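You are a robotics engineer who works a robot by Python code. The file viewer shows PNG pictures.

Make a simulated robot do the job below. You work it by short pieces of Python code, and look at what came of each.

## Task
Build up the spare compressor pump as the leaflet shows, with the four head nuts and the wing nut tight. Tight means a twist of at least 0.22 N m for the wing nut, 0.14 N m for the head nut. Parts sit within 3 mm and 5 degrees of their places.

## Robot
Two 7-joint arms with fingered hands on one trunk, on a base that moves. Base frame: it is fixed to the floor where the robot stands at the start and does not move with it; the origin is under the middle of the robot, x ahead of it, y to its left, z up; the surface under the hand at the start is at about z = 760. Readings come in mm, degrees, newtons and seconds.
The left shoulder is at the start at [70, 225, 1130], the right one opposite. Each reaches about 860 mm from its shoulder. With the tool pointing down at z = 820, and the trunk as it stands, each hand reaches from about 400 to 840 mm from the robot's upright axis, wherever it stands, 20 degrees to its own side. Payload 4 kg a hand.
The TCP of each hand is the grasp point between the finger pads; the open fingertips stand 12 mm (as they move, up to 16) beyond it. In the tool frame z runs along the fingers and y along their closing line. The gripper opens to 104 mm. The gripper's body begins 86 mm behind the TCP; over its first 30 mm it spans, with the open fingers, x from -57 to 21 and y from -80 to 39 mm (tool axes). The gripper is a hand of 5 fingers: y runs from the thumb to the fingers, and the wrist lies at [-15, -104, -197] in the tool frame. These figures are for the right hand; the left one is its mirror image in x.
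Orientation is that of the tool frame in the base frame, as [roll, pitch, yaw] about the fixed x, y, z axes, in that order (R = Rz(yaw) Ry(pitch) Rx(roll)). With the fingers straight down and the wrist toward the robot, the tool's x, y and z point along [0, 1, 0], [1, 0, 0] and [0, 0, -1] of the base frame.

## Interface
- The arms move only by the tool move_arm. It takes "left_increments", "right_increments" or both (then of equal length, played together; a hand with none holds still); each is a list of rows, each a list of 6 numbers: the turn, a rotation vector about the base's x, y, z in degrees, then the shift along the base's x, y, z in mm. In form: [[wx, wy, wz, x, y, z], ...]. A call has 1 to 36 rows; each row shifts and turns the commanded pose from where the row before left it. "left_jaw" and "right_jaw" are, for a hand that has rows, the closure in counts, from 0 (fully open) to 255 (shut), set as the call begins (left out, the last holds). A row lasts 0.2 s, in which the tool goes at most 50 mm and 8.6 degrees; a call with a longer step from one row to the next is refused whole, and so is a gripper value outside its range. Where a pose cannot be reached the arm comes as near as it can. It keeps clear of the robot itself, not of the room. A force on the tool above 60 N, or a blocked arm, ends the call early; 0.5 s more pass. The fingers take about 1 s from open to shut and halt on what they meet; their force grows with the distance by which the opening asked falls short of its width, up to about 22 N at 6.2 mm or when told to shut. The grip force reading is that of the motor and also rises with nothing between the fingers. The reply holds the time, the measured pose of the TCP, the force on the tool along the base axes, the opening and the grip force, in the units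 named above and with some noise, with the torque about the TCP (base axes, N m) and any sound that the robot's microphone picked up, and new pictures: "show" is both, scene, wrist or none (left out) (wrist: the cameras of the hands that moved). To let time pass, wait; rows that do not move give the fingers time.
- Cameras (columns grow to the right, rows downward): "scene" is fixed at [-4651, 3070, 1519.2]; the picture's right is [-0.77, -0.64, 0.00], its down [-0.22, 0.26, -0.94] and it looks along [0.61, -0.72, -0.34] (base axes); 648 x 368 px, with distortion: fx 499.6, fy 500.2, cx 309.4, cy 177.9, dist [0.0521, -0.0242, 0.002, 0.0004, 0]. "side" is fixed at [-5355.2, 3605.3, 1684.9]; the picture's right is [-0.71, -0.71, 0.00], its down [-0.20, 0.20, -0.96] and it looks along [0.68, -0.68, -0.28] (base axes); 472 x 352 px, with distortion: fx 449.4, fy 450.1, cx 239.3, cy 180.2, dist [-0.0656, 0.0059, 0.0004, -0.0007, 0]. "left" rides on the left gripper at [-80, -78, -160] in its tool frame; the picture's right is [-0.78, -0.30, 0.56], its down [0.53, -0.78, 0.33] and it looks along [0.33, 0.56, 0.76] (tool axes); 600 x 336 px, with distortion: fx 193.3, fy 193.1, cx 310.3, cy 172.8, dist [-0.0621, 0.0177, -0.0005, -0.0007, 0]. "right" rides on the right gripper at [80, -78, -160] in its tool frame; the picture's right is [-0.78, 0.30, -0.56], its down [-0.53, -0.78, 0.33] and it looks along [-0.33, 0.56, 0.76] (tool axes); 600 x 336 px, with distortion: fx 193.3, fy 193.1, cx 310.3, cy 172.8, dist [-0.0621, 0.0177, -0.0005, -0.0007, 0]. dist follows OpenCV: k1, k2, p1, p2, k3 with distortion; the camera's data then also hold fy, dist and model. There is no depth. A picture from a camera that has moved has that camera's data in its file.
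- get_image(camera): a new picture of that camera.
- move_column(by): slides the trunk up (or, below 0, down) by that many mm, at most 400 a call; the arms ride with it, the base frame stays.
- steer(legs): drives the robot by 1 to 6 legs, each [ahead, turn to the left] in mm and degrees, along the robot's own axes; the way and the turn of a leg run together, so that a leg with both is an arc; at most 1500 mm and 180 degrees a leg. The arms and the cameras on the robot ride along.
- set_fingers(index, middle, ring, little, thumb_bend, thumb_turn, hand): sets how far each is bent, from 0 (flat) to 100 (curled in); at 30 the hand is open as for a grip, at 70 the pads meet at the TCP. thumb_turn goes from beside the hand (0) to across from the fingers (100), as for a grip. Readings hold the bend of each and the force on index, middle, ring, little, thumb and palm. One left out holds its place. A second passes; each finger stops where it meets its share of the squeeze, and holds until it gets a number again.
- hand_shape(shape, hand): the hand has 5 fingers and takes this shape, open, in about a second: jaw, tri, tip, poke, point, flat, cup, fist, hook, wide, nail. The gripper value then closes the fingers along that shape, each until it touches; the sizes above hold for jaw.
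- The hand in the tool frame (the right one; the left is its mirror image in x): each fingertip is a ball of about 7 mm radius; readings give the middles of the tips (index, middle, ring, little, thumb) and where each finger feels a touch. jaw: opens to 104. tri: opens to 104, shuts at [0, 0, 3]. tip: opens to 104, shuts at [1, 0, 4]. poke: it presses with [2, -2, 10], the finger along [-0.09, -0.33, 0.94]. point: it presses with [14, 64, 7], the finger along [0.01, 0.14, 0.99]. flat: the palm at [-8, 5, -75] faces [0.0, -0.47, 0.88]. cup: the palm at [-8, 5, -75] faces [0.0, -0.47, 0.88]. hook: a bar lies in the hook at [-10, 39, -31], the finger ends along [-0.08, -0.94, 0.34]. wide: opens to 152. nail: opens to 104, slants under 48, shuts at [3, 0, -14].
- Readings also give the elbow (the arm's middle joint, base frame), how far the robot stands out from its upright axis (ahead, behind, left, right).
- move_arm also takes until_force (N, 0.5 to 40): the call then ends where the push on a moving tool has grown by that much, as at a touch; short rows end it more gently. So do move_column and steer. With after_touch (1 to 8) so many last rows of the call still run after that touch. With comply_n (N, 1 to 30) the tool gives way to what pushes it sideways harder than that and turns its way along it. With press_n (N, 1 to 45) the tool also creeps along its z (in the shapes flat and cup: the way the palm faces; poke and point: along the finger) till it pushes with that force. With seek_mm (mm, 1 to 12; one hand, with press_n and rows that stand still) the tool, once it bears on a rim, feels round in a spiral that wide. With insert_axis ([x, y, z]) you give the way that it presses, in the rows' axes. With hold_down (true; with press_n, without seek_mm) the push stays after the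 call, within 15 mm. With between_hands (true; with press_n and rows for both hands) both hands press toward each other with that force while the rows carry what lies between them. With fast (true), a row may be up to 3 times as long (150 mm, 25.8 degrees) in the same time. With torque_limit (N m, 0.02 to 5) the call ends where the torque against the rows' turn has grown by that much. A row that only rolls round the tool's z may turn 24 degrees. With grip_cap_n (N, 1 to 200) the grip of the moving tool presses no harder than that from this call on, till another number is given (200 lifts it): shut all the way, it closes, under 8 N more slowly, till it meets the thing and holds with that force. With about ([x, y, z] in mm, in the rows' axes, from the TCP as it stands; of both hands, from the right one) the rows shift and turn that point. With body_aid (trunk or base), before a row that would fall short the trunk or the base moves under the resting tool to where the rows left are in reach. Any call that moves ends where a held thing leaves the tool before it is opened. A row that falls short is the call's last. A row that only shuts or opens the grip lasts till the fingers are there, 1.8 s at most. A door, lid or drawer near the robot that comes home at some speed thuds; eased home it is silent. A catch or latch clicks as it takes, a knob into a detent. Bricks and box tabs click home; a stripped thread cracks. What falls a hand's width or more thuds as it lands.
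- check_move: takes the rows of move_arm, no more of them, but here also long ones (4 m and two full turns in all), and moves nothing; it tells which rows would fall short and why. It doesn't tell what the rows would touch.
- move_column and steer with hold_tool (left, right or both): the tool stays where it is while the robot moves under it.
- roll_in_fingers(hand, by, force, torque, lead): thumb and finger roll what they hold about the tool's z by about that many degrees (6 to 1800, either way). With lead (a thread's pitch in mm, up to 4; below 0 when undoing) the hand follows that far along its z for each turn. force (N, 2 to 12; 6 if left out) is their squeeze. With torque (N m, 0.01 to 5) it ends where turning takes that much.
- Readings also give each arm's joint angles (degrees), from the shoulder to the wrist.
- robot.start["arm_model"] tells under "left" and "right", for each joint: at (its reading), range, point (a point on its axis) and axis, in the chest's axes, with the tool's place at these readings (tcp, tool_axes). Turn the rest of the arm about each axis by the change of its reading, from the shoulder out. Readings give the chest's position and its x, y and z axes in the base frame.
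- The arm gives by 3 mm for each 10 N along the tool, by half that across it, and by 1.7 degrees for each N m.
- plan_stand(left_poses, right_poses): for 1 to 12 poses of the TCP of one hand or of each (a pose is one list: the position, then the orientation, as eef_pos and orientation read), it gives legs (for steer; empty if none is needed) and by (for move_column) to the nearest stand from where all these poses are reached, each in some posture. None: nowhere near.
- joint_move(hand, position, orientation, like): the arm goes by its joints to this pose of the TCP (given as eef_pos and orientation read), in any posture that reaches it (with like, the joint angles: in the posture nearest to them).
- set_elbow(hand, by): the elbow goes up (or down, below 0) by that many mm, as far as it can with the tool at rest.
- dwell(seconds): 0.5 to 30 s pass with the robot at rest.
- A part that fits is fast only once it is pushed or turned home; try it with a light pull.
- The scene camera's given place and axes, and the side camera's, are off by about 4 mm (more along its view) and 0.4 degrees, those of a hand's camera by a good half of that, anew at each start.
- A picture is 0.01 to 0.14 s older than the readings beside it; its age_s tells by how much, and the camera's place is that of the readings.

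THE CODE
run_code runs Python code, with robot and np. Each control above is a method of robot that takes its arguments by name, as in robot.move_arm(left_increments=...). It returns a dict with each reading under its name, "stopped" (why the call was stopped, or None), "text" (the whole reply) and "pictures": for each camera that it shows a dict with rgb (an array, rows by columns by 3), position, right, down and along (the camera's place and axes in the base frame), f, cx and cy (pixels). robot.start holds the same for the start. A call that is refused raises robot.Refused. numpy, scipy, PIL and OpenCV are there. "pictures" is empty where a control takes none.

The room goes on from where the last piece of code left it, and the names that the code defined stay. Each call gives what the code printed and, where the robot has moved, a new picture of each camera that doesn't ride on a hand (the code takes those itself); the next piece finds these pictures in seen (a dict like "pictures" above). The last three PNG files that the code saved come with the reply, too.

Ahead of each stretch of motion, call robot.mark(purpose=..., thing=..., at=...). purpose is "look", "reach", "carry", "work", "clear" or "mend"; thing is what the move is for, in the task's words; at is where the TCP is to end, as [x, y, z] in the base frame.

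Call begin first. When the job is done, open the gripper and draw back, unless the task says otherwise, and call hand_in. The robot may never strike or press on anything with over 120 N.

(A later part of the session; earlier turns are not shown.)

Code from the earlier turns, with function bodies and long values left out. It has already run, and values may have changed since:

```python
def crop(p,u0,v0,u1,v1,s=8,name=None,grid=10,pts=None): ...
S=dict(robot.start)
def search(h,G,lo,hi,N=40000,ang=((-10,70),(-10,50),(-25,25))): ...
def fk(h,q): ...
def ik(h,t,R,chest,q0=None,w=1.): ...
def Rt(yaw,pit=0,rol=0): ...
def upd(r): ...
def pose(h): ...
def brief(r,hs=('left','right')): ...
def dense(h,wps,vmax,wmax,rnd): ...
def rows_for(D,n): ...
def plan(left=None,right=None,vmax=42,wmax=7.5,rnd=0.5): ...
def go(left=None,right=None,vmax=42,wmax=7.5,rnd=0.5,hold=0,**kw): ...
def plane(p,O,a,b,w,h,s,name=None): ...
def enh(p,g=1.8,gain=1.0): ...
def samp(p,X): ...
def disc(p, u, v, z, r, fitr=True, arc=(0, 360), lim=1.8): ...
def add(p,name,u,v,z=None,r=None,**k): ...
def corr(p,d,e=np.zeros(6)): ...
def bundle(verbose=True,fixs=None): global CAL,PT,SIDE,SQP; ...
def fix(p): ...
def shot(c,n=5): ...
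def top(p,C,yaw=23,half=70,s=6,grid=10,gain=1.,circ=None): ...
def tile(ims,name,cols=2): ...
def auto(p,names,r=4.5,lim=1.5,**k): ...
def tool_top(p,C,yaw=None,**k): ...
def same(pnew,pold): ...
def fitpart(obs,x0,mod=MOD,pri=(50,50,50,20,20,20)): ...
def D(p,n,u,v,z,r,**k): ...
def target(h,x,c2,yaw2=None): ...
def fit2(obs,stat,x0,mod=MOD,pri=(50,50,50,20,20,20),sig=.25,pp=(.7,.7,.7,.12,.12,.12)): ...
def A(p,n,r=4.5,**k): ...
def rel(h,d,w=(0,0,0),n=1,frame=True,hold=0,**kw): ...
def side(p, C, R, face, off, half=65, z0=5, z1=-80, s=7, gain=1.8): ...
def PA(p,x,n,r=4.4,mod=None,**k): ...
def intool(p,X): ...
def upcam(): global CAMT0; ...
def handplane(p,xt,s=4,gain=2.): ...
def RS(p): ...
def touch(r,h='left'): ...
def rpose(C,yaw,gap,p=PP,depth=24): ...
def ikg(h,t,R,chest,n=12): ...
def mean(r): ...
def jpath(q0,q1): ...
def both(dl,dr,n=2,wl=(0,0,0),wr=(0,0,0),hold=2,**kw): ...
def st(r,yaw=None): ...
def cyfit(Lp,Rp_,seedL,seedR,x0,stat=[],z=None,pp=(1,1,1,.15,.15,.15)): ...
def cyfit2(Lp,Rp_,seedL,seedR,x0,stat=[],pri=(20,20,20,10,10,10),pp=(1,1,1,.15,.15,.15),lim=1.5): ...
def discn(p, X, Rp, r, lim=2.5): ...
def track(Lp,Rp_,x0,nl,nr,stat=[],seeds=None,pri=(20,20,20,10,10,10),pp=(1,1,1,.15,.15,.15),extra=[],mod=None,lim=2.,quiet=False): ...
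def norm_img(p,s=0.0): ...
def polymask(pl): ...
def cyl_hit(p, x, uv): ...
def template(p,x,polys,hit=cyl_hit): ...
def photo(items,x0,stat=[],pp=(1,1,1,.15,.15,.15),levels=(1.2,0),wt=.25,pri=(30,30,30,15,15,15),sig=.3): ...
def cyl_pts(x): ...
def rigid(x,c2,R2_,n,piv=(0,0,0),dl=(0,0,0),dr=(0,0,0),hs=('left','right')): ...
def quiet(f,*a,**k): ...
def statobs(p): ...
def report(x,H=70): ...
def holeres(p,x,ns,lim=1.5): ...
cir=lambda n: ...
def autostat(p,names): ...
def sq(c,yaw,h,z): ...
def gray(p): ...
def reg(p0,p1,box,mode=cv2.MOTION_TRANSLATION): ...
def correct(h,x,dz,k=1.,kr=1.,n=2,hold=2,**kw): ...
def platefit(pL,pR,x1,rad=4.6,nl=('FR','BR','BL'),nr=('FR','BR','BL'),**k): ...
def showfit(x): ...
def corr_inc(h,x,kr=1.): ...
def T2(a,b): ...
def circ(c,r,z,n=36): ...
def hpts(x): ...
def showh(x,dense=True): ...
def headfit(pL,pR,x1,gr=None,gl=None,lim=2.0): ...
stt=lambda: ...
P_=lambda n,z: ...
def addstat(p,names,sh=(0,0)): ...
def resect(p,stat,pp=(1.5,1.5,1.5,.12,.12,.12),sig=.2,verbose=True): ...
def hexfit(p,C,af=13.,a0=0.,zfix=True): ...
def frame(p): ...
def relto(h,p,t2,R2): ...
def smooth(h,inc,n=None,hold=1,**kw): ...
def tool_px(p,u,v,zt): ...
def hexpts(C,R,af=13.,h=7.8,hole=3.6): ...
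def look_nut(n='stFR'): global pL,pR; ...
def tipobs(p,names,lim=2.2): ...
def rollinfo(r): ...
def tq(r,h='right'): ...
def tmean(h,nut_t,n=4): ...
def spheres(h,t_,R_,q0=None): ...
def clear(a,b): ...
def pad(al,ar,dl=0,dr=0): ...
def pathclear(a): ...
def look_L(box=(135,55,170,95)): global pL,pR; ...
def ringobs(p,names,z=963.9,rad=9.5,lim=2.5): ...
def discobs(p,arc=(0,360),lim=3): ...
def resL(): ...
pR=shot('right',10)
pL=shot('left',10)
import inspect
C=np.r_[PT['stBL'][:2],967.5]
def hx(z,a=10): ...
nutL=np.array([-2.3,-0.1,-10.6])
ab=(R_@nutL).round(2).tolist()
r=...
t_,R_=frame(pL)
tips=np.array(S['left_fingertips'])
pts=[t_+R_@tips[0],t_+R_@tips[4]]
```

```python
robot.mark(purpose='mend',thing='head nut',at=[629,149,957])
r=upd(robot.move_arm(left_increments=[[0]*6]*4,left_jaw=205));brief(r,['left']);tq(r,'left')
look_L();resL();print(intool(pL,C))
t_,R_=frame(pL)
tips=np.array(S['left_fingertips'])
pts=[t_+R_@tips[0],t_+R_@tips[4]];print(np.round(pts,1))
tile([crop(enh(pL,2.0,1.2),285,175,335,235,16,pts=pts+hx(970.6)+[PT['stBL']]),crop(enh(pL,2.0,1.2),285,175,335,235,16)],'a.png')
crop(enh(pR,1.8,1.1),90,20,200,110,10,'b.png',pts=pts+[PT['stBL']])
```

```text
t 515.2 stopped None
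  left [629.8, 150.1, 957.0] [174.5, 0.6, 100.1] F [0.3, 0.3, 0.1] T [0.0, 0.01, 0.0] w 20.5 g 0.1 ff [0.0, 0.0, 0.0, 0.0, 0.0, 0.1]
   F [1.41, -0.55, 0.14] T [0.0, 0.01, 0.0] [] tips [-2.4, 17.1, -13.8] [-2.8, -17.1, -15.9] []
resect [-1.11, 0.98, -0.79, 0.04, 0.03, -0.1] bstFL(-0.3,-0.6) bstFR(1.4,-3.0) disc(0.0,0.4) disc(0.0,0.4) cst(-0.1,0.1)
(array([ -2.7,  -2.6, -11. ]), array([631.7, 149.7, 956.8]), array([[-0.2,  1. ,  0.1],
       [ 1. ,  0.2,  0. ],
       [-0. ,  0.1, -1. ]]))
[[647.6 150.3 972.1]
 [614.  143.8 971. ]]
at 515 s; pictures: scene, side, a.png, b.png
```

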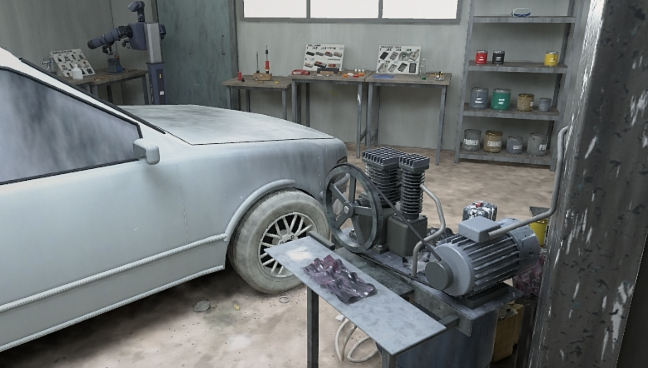

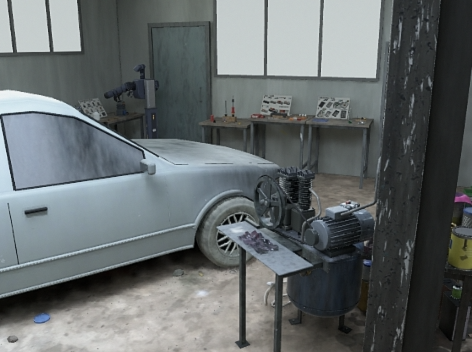

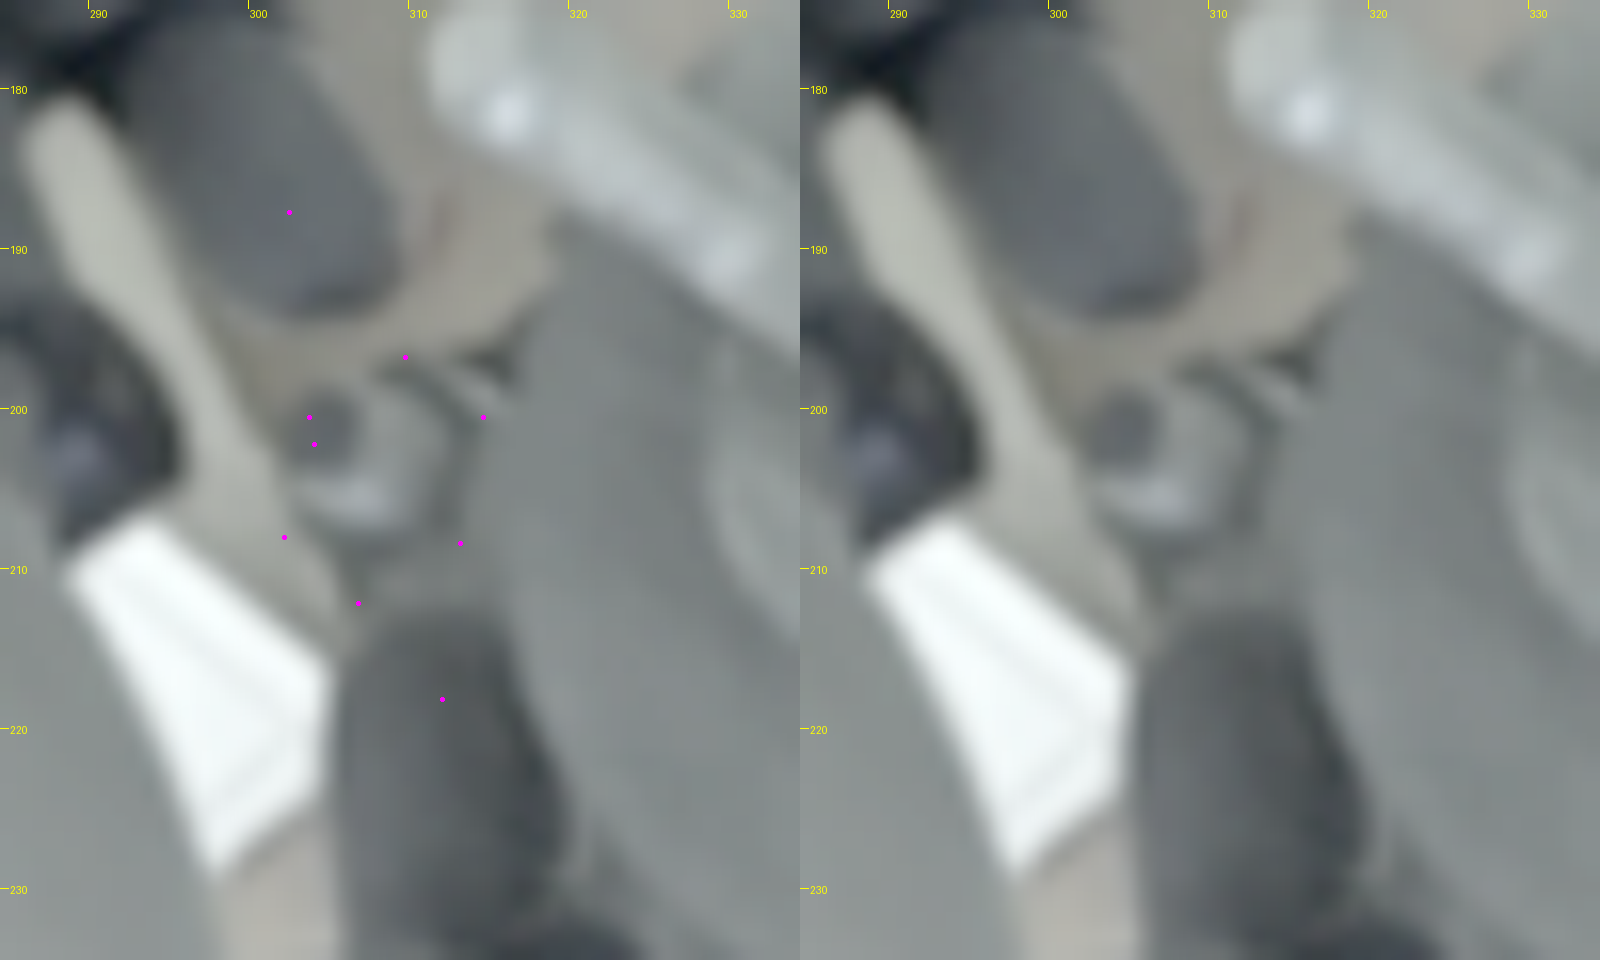

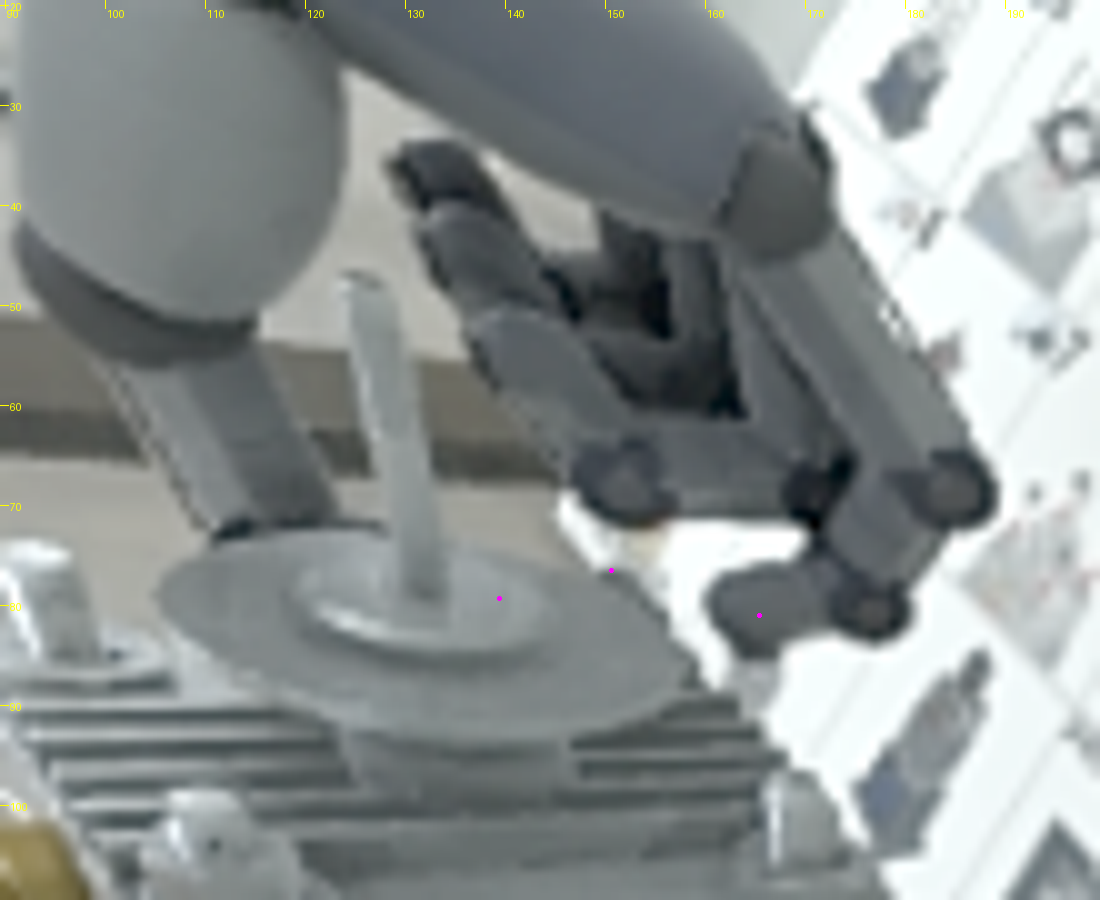

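```python
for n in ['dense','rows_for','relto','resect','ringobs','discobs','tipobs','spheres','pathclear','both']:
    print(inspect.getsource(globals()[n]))
pL=shot('left',16)
resect(pL,discobs(pL)*2+tipobs(pL,['cst'],lim=3)+ringobs(pL,['stFL']))
print(hexfit(pL,np.r_[PT['stBL'][:2],970.6],a0=10))
print(intool(pL,C))
crop(enh(pL,1.6,1.1),250,130,500,310,6,'a.png',pts=hx(970.6)+[PT[k] for k in ['stBL','stFL','stFR','stBR','cst']])
```

```text
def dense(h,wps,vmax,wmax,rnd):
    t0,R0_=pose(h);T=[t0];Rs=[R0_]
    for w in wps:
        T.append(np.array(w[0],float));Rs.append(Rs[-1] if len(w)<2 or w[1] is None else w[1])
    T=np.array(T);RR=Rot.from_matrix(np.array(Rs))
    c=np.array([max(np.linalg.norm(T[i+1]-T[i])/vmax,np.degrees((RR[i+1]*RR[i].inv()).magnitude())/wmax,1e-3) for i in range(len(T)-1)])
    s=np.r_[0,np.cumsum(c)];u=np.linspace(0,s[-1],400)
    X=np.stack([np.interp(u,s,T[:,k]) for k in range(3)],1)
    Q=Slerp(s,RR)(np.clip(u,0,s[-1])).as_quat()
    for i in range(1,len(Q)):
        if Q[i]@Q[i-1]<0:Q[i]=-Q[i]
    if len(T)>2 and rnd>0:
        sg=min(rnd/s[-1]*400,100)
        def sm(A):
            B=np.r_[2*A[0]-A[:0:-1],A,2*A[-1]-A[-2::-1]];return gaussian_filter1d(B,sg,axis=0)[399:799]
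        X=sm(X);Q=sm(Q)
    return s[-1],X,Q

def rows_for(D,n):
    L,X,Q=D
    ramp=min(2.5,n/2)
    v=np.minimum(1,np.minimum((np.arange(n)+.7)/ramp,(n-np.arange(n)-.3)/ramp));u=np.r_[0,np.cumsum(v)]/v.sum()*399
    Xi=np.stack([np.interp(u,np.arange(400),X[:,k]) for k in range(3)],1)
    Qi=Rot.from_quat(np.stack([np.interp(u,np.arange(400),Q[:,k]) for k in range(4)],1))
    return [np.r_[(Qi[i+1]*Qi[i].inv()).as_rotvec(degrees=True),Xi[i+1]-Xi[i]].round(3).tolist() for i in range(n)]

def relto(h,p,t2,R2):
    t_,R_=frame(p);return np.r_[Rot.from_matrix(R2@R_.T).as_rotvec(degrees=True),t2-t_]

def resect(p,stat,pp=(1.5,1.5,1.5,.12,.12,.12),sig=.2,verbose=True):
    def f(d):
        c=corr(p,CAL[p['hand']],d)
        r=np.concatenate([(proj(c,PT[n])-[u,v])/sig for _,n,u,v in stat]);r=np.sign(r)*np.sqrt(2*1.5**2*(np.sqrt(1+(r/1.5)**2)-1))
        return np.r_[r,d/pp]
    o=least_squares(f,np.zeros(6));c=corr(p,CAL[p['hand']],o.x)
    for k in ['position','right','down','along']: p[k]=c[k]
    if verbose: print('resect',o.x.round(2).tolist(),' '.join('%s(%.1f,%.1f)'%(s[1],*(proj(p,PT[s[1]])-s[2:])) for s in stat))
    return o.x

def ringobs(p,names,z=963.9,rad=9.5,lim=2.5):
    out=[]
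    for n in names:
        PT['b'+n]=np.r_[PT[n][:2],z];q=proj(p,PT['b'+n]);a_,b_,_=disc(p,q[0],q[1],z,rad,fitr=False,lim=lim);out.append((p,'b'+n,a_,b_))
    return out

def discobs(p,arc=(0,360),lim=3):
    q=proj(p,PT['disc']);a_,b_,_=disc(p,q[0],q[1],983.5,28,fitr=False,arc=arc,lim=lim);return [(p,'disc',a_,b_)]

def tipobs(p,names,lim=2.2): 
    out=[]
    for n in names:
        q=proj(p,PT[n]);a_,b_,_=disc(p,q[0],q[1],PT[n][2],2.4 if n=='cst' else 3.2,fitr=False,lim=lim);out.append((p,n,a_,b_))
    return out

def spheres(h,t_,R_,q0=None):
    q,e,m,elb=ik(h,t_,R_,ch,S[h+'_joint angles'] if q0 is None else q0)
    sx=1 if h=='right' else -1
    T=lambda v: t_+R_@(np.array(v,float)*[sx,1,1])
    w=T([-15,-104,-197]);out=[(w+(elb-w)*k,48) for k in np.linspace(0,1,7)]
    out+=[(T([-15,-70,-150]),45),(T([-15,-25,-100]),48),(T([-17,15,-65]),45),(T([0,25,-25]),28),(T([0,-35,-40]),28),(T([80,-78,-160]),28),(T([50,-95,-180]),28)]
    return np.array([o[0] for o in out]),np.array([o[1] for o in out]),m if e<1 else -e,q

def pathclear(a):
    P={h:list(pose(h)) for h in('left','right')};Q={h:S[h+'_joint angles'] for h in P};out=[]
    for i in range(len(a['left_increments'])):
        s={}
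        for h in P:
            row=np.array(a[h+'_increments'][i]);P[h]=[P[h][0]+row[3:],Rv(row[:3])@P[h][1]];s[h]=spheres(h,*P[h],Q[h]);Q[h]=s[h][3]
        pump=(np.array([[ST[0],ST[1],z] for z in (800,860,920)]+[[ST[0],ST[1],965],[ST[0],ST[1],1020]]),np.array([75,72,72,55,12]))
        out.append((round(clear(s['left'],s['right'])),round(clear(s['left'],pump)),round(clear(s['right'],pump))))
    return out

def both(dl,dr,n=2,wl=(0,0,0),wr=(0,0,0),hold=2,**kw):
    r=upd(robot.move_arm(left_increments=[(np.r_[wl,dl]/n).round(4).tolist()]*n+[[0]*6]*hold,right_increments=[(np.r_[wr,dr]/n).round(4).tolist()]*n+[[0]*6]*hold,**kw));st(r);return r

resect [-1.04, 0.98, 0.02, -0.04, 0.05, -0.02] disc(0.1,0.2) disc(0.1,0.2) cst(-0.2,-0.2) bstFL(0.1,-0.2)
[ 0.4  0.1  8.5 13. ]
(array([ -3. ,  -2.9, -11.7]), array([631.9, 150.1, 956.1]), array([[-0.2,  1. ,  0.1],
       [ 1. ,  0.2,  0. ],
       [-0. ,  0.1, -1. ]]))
at 515 s; pictures: a.png
```

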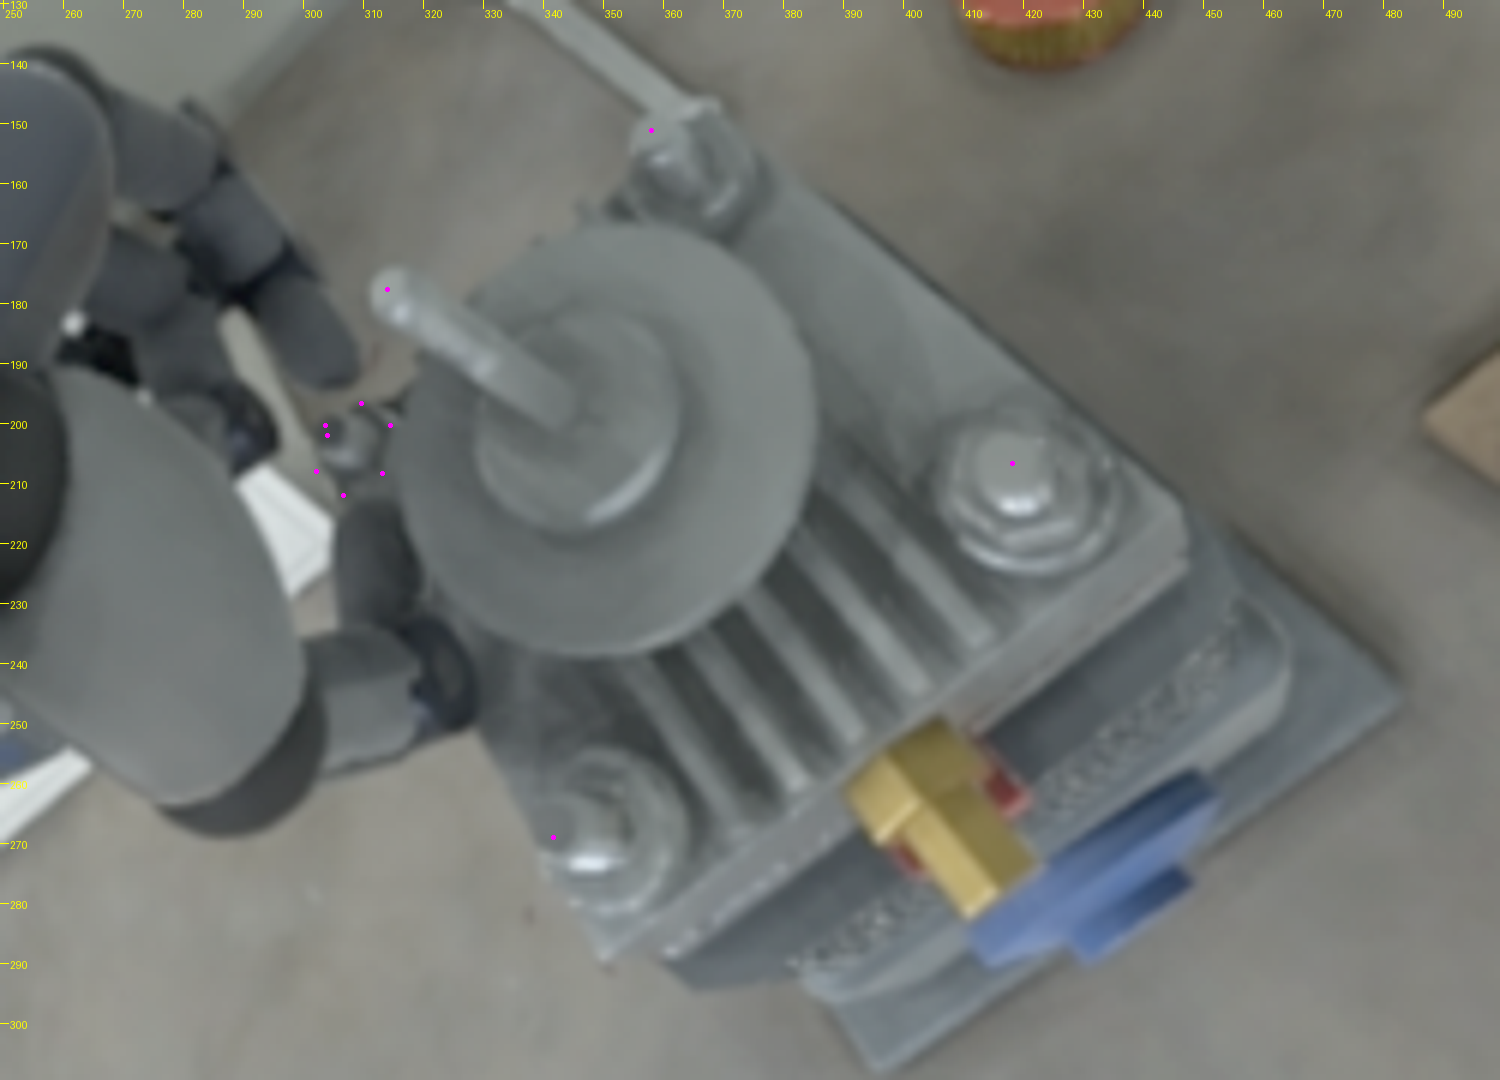

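```python
R2=Rt(10,0,0)
t2=np.r_[PT['stBL'][:2],987.]-R2@np.array([-1,0,0])
robot.mark(purpose='mend',thing='head nut',at=t2.round().tolist())
inc=relto('left',pL,t2,R2);print(inc.round(1))
r=smooth('left',inc,n=4,hold=0)
r=upd(robot.hand_shape(shape='tip',hand='left'));brief(r,['left']);print(r['left_fingertips'])
r=smooth('left',[0,0,0,0,0,-3.],n=3,hold=2,left_jaw=205);print(r['left_fingertips'])
look_L();resL();print(intool(pL,C))
t_,R_=frame(pL)
tips=np.array(S['left_fingertips'])
pts=[t_+R_@tips[0],t_+R_@tips[4]];print(np.round(pts,1))
crop(enh(pL,1.8,1.2),265,150,385,260,9,'a.png',pts=pts+hx(970.6,8.5)+[PT['stBL']])
crop(enh(pR,1.8,1.1),80,0,200,110,9,'b.png',pts=pts+[PT['stBL']])
```

```text
[-0.4  5.3 -0.2 -3.5 -2.6 30.9]
t 516.4 stopped None
  left [627.4, 146.1, 987.7] [-179.9, 0.3, 99.9] F [-1.5, 0.5, -0.1] T [-0.03, 0.02, 0.03] w 20.5 g 0.0 ff [0.0, 0.1, 0.0, 0.0, 0.1, 0.0]
t 517.3 stopped None
  left [627.6, 146.4, 987.7] [-180.0, 0.3, 100.0] F [0.0, 0.2, 0.0] T [0.02, 0.01, -0.03] w 91.7 g 0.1 ff [0.1, 0.1, 0.1, 0.0, 0.0, 0.0]
[[0.2, 56.0, 3.8], [7.8, -4.2, -46.7], [25.0, -7.2, -55.0], [36.7, -8.6, -61.8], [-0.9, -57.1, 2.6]]
t 519.6 stopped None
  left [625.9, 145.7, 984.2] [-180.0, 0.3, 100.0] F [-0.1, 0.4, -0.1] T [0.01, 0.0, -0.02] w 18.8 g 0.0 ff [0.0, 0.0, 0.0, 0.1, 0.1, 0.1]
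[[-0.5, 16.7, 3.1], [9.1, -4.0, -46.8], [25.0, -7.2, -55.0], [36.7, -8.6, -61.8], [0.3, -17.9, 3.6]]
resect [0.88, -0.66, 0.01, -0.05, -0.06, 0.03] bstFL(0.3,0.3) bstFR(-0.1,0.2) disc(-0.2,-0.1) disc(-0.2,-0.1) cst(0.4,-0.1)
(array([ 0.1,  2. , 16.7]), array([626.7, 146. , 984.2]), array([[-0.2,  1. , -0. ],
       [ 1. ,  0.2, -0. ],
       [-0. , -0. , -1. ]]))
[[643.3 148.4 981. ]
 [609.  143.3 980.7]]
at 520 s; pictures: scene, side, a.png, b.png
```

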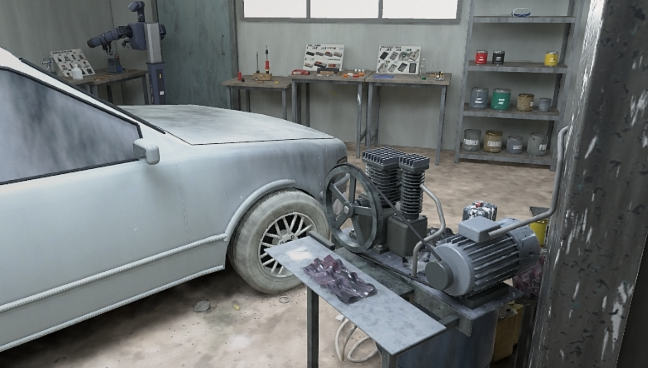

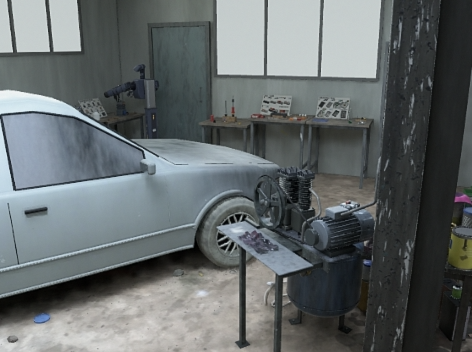

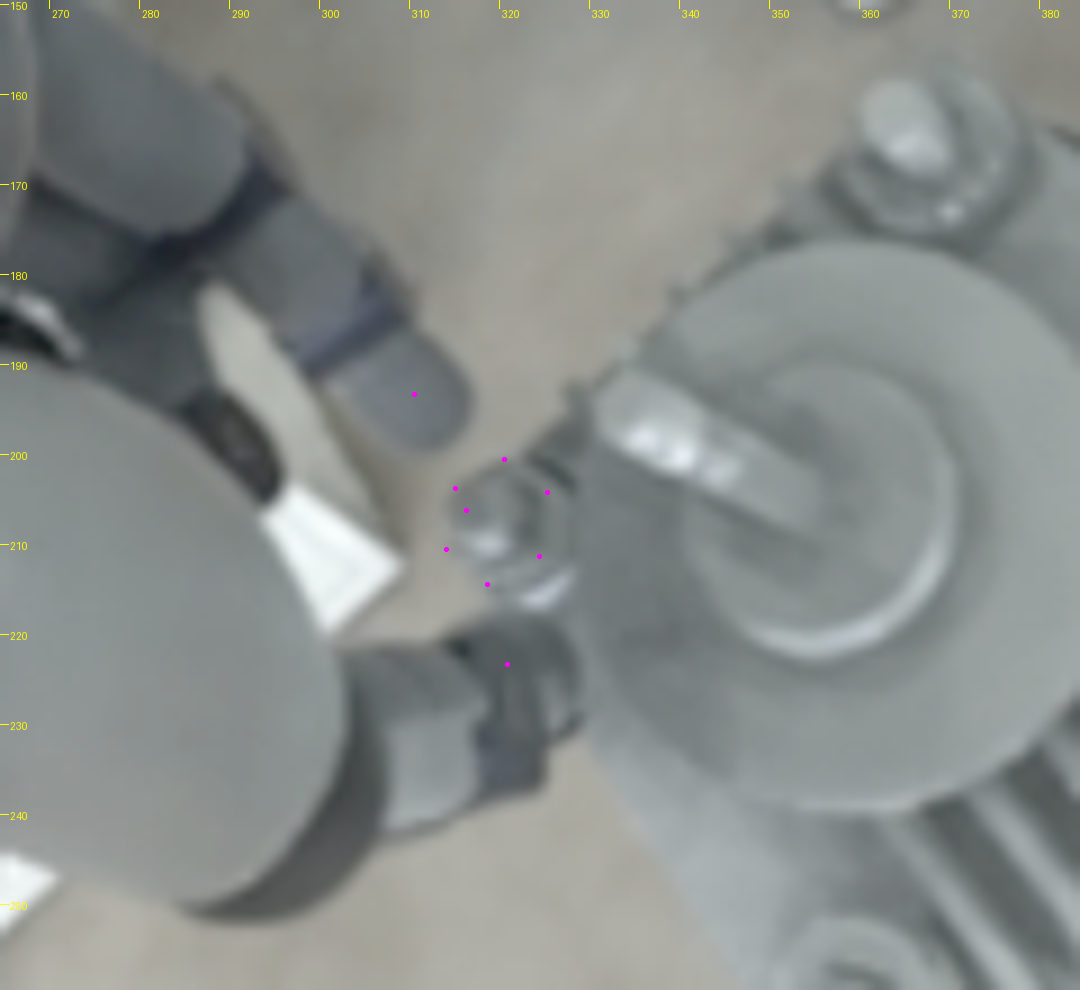

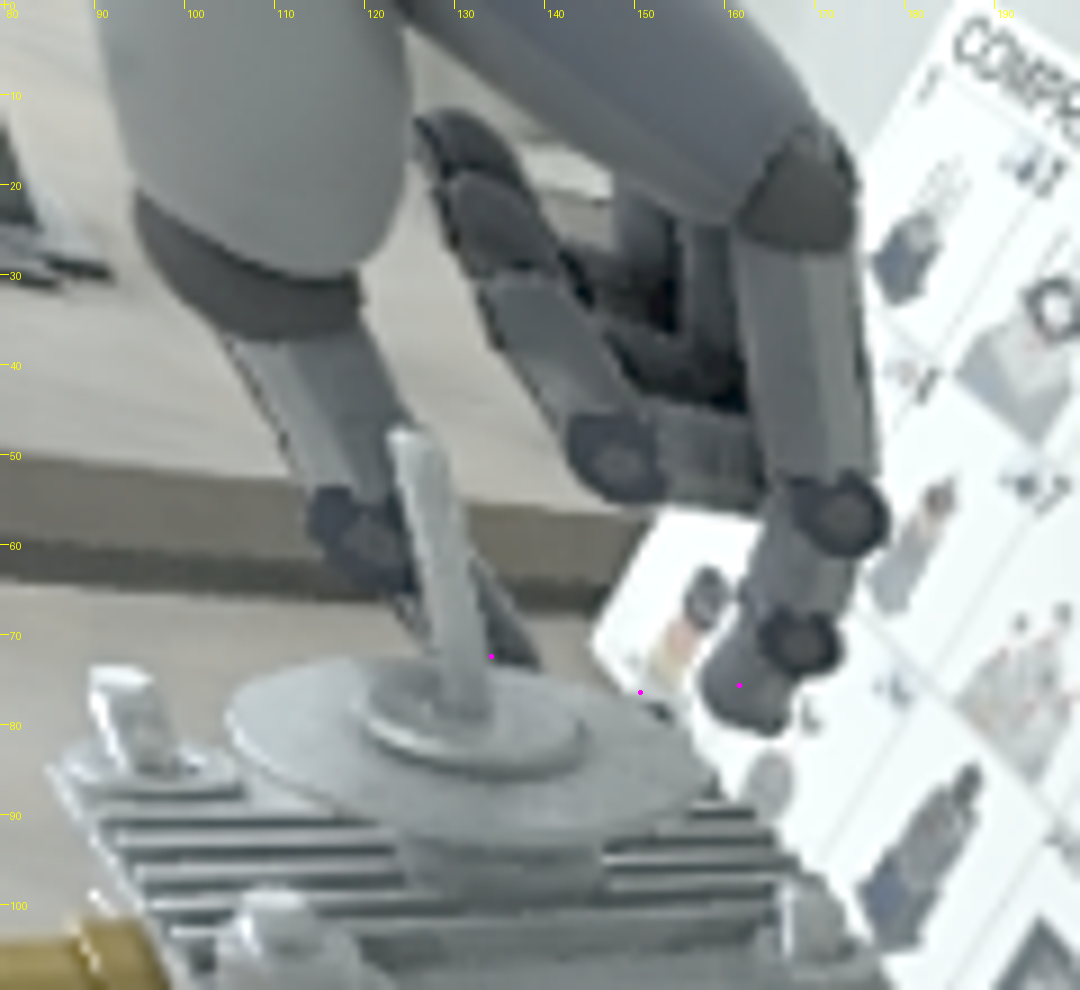

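```python
robot.mark(purpose='reach',thing='head nut',at=[629,146,974])
d=R_@np.array([0.1,2.5,0]);d[2]=-10.
r=smooth('left',np.r_[0,0,0,d],n=4,hold=1)
r=upd(robot.move_arm(left_increments=[[0]*6]*6,left_jaw=255,grip_cap_n=6));brief(r,['left']);tq(r,'left')
look_L();resL();print(intool(pL,C))
t_,R_=frame(pL)
tips=np.array(S['left_fingertips'])
pts=[t_+R_@tips[0],t_+R_@tips[4]];print(np.round(pts,1))
crop(enh(pL,1.8,1.2),265,150,385,260,9,'a.png',pts=pts+hx(970.6,8.5)+[PT['stBL']])
```

```text
t 520.7 stopped None
  left [626.6, 146.6, 973.3] [-179.9, 0.3, 100.0] F [-0.1, -0.9, -0.1] T [0.01, -0.01, -0.02] w 18.8 g 0.1 ff [0.0, 0.0, 0.0, 0.0, 0.0, 0.0]
t 522.8 stopped None
  left [629.0, 146.6, 980.4] [179.5, 0.6, 100.0] F [3.1, 0.5, 4.3] T [0.01, 0.19, -0.04] w 0.0 g 6.2 ff [8.8, 0.0, 0.0, 0.1, 6.4, 0.0]
   F [0.96, 1.26, 8.93] T [0.01, 0.19, -0.04] [] tips [-1.8, 6.7, 5.5] [0.6, -8.8, 3.0] ['left_touch: [[-0.4, 3.2, 5.1], -, -, -, [-0.3, -4.1, 3.9]]']
resect [-0.53, 0.15, -1.08, -0.08, -0.06, 0.22] bstFL(-0.2,0.3) bstFR(-0.1,0.2) disc(0.0,-0.0) disc(0.0,-0.0) cst(0.3,-0.3)
(array([ 0.3, -1.8, 13.3]), array([630.4, 146.6, 980.8]), array([[-0.2,  1. ,  0. ],
       [ 1. ,  0.2, -0. ],
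       [-0. ,  0. , -1. ]]))
[[637.3 145.9 975.3]
 [621.6 145.6 977.8]]
at 523 s; pictures: scene, side, a.png
```

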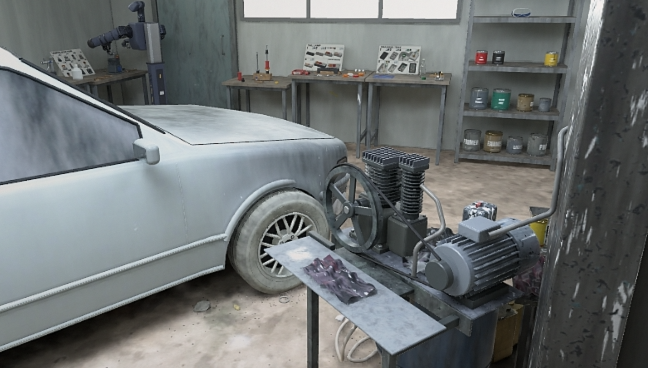

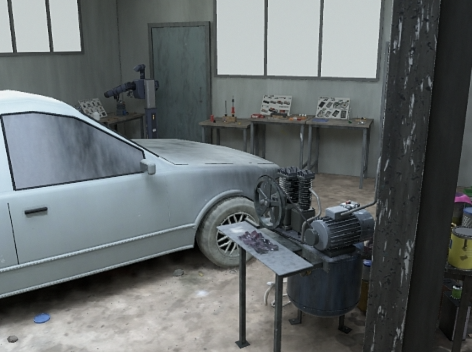

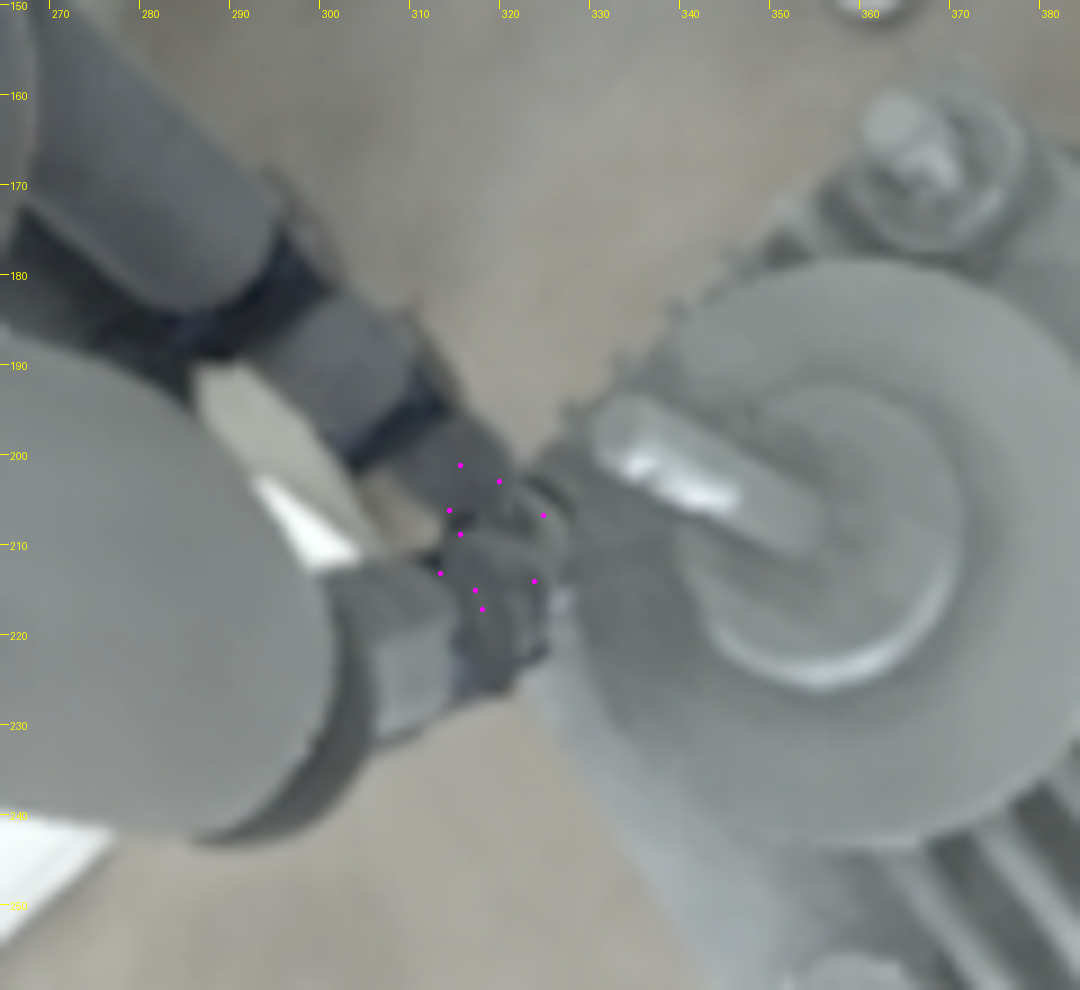

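```python
robot.mark(purpose='mend',thing='head nut',at=[629,149,957])
r=smooth('left',[0,0,0,0,0,10.],n=4,hold=0,left_jaw=200,grip_cap_n=200)
r=upd(robot.hand_shape(shape='nail',hand='left'));brief(r,['left'])
pL=shot('left',10);resL();print(intool(pL,C))
R2=Rt(8.5,5,0)
t2=np.r_[PT['stBL'][:2],967.5]-R2@np.array([-2.4,-0.1,-10.6]);t2[2]=960.;print(t2)
inc=relto('left',pL,t2,R2);print(inc.round(1))
s=np.linspace(0,1,6);w=np.diff(s*s*(3-2*s))
r=upd(robot.move_arm(left_increments=[[0]*6]*3+[(inc*k).round(3).tolist() for k in w]+[[0]*6],left_jaw=207));brief(r,['left']);tq(r,'left')
look_L();resL();print(intool(pL,C))
t_,R_=frame(pL)
tips=np.array(S['left_fingertips'])
pts=[t_+R_@tips[0],t_+R_@tips[4]];print(np.round(pts,1))
crop(enh(pL,1.8,1.2),265,150,385,260,9,'a.png',pts=pts+hx(970.6,8.5)+[PT['stBL']])
```

```text
t 524.1 stopped None
  left [628.3, 147.6, 983.2] [-179.9, 0.3, 99.8] F [-0.1, -0.5, -0.3] T [0.04, -0.04, -0.01] w 20.5 g 0.1 ff [0.0, 0.0, 0.0, 0.1, 0.1, 0.1]
t 525.0 stopped None
  left [628.5, 147.7, 983.2] [-179.9, 0.3, 99.9] F [-0.6, 1.0, -0.1] T [-0.03, -0.01, -0.01] w 92.6 g 0.0 ff [0.0, 0.0, 0.0, 0.1, 0.1, 0.0]
resect [-0.78, 0.46, -2.17, -0.07, -0.11, 0.04] bstFL(-0.5,0.2) bstFR(0.1,-2.7) disc(-0.1,0.1) disc(-0.1,0.1) cst(0.6,-0.1)
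(array([ 0.3, -0.1, 17.1]), array([628.8, 146.3, 984.6]), array([[-0.2,  1. , -0. ],
       [ 1. ,  0.2, -0. ],
       [-0. , -0. , -1. ]]))
[629.3 149.  960. ]
[  1.   -5.2  -1.4   0.5   2.7 -24.6]
t 531.2 stopped None
  left [629.8, 149.2, 959.2] [174.9, 0.1, 98.7] F [-0.7, -0.3, 0.3] T [0.01, -0.02, -0.01] w 19.5 g 0.0 ff [0.0, 0.0, 0.1, 0.0, 0.0, 0.0]
   F None T [0.01, -0.02, -0.01] [] tips [-1.8, 16.4, -12.9] [-3.3, -18.2, -14.6] []
resect [0.77, 0.58, -0.27, -0.15, -0.08, 0.11] bstFL(-1.4,0.9) bstFR(-0.3,-1.6) disc(0.2,0.2) disc(0.2,0.2) cst(0.2,-0.5)
(array([-3.2, -1.9, -7.9]), array([630.6, 150. , 959.8]), array([[-0.2,  1. ,  0.1],
       [ 1. ,  0.1,  0. ],
       [ 0. ,  0.1, -1. ]]))
[[646.  150.5 974.1]
 [612.  143.8 972.8]]
at 531 s; pictures: scene, side, a.png
```

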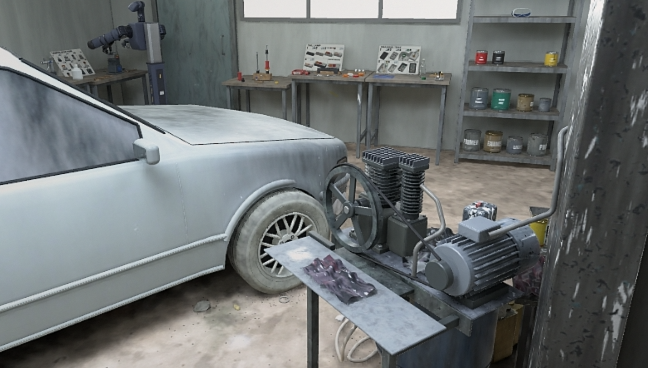

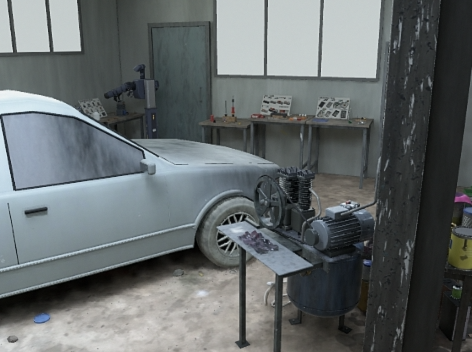

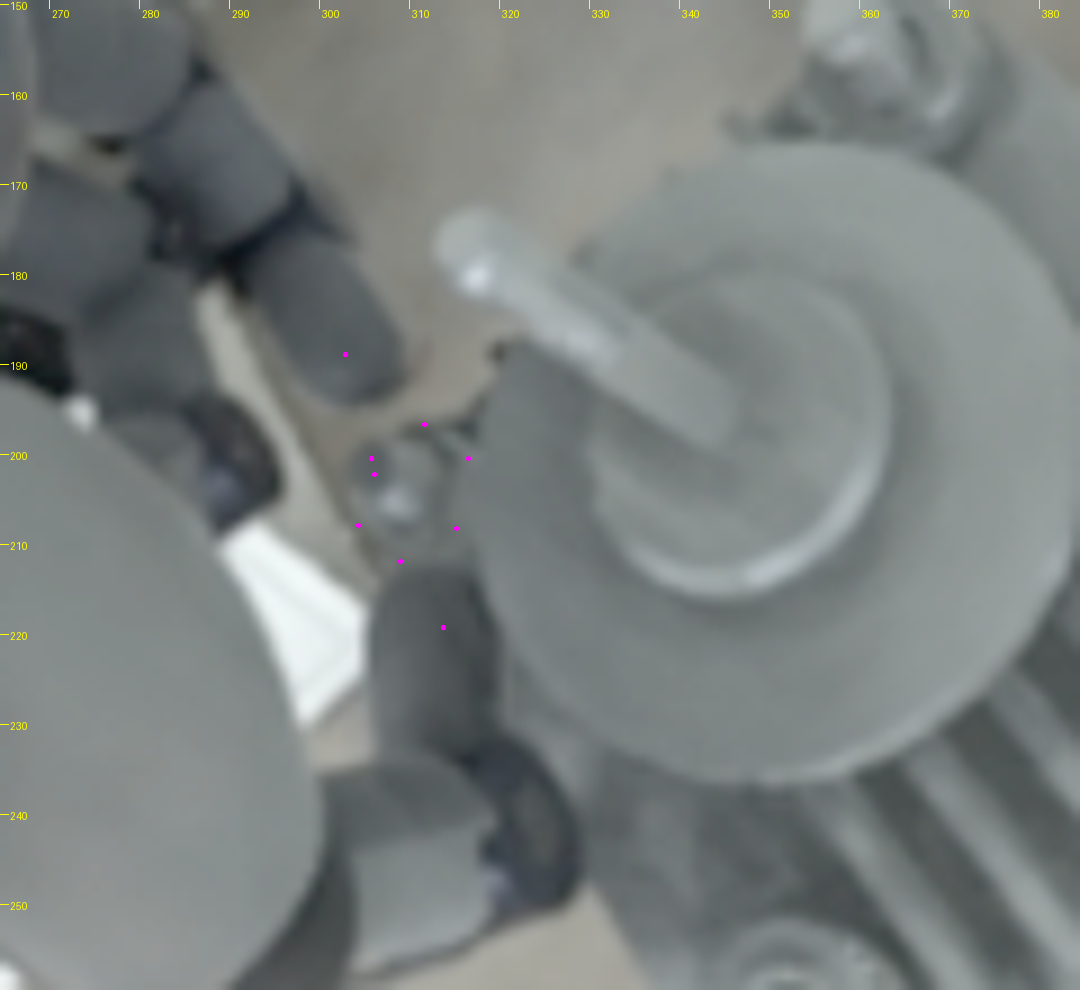

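```python
robot.mark(purpose='reach',thing='head nut',at=[629,149,957])
d=R_@np.array([-0.6,-1.3,0]);d[2]=0
r=upd(robot.move_arm(left_increments=[np.r_[0,0,0,d/2].round(3).tolist()]*2+[[0,0,0,0,0,-1.8]]*3+[[0]*6]*2,left_jaw=220));brief(r,['left']);tq(r,'left')
```

```text
t 533.2 stopped None
  left [627.4, 148.7, 956.4] [174.9, 0.2, 98.8] F [0.6, 2.5, 5.2] T [-0.02, -0.05, 0.04] w 15.4 g 0.0 ff [0.1, 0.0, 0.0, 0.1, 0.0, 0.0]
   F [1.81, 1.68, 4.61] T [-0.02, -0.05, 0.04] [] tips [-3.5, 15.1, -14.1] [-2.8, -14.3, -15.0] []
at 533 s; pictures: scene, side
```

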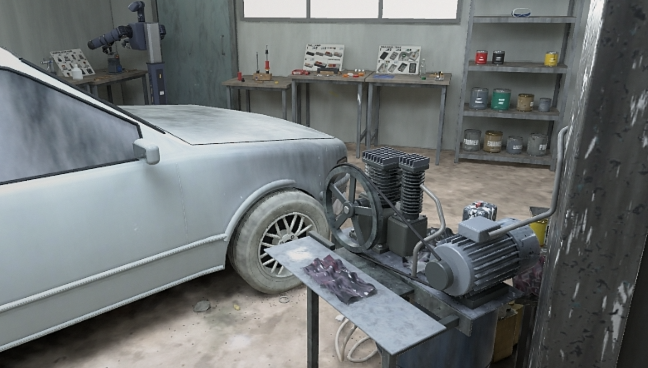

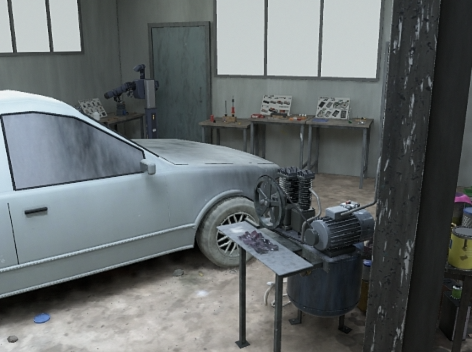

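```python
robot.mark(purpose='work',thing='head nut',at=[629,149,957])
r=upd(robot.move_arm(left_increments=[[0]*6]*4,left_jaw=255,grip_cap_n=12));brief(r,['left']);tq(r,'left')
if r['left_grip_width']>7 and r['left_eef_pos'][2]<959:
    r=upd(robot.move_arm(left_increments=[[0]*6]*6,left_jaw=255,grip_cap_n=200));brief(r,['left']);tq(r,'left')
look_L();resL();print(intool(pL,C))
t_,R_=frame(pL)
```

```text
t 535.0 stopped None
  left [627.3, 148.0, 962.4] [174.5, 0.5, 98.7] F [2.8, 0.3, 12.4] T [-0.06, 0.0, 0.06] w 8.0 g 12.0 ff [12.5, 0.0, 0.1, 0.1, 6.8, 0.0]
   F [2.46, 1.88, 7.81] T [-0.06, 0.0, 0.06] [] tips [-4.0, 8.5, -15.3] [-2.0, -9.1, -18.2] ['left_touch: [[-0.8, 3.5, -10.2], -, -, -, [-0.3, -3.2, -11.0]]']
resect [-0.34, 0.95, -0.65, 0.1, 0.07, 0.04] bstFL(0.0,-0.9) bstFR(0.4,0.6) disc(-0.1,-0.1) disc(-0.1,-0.1) cst(-0.1,0.1)
(array([-1.5, -1.9, -7.5]), array([630.9, 148.3, 960.2]), array([[-0.1,  1. ,  0.1],
       [ 1. ,  0.1,  0. ],
       [-0. ,  0.1, -1. ]]))
at 535 s; pictures: scene, side, a.png
```

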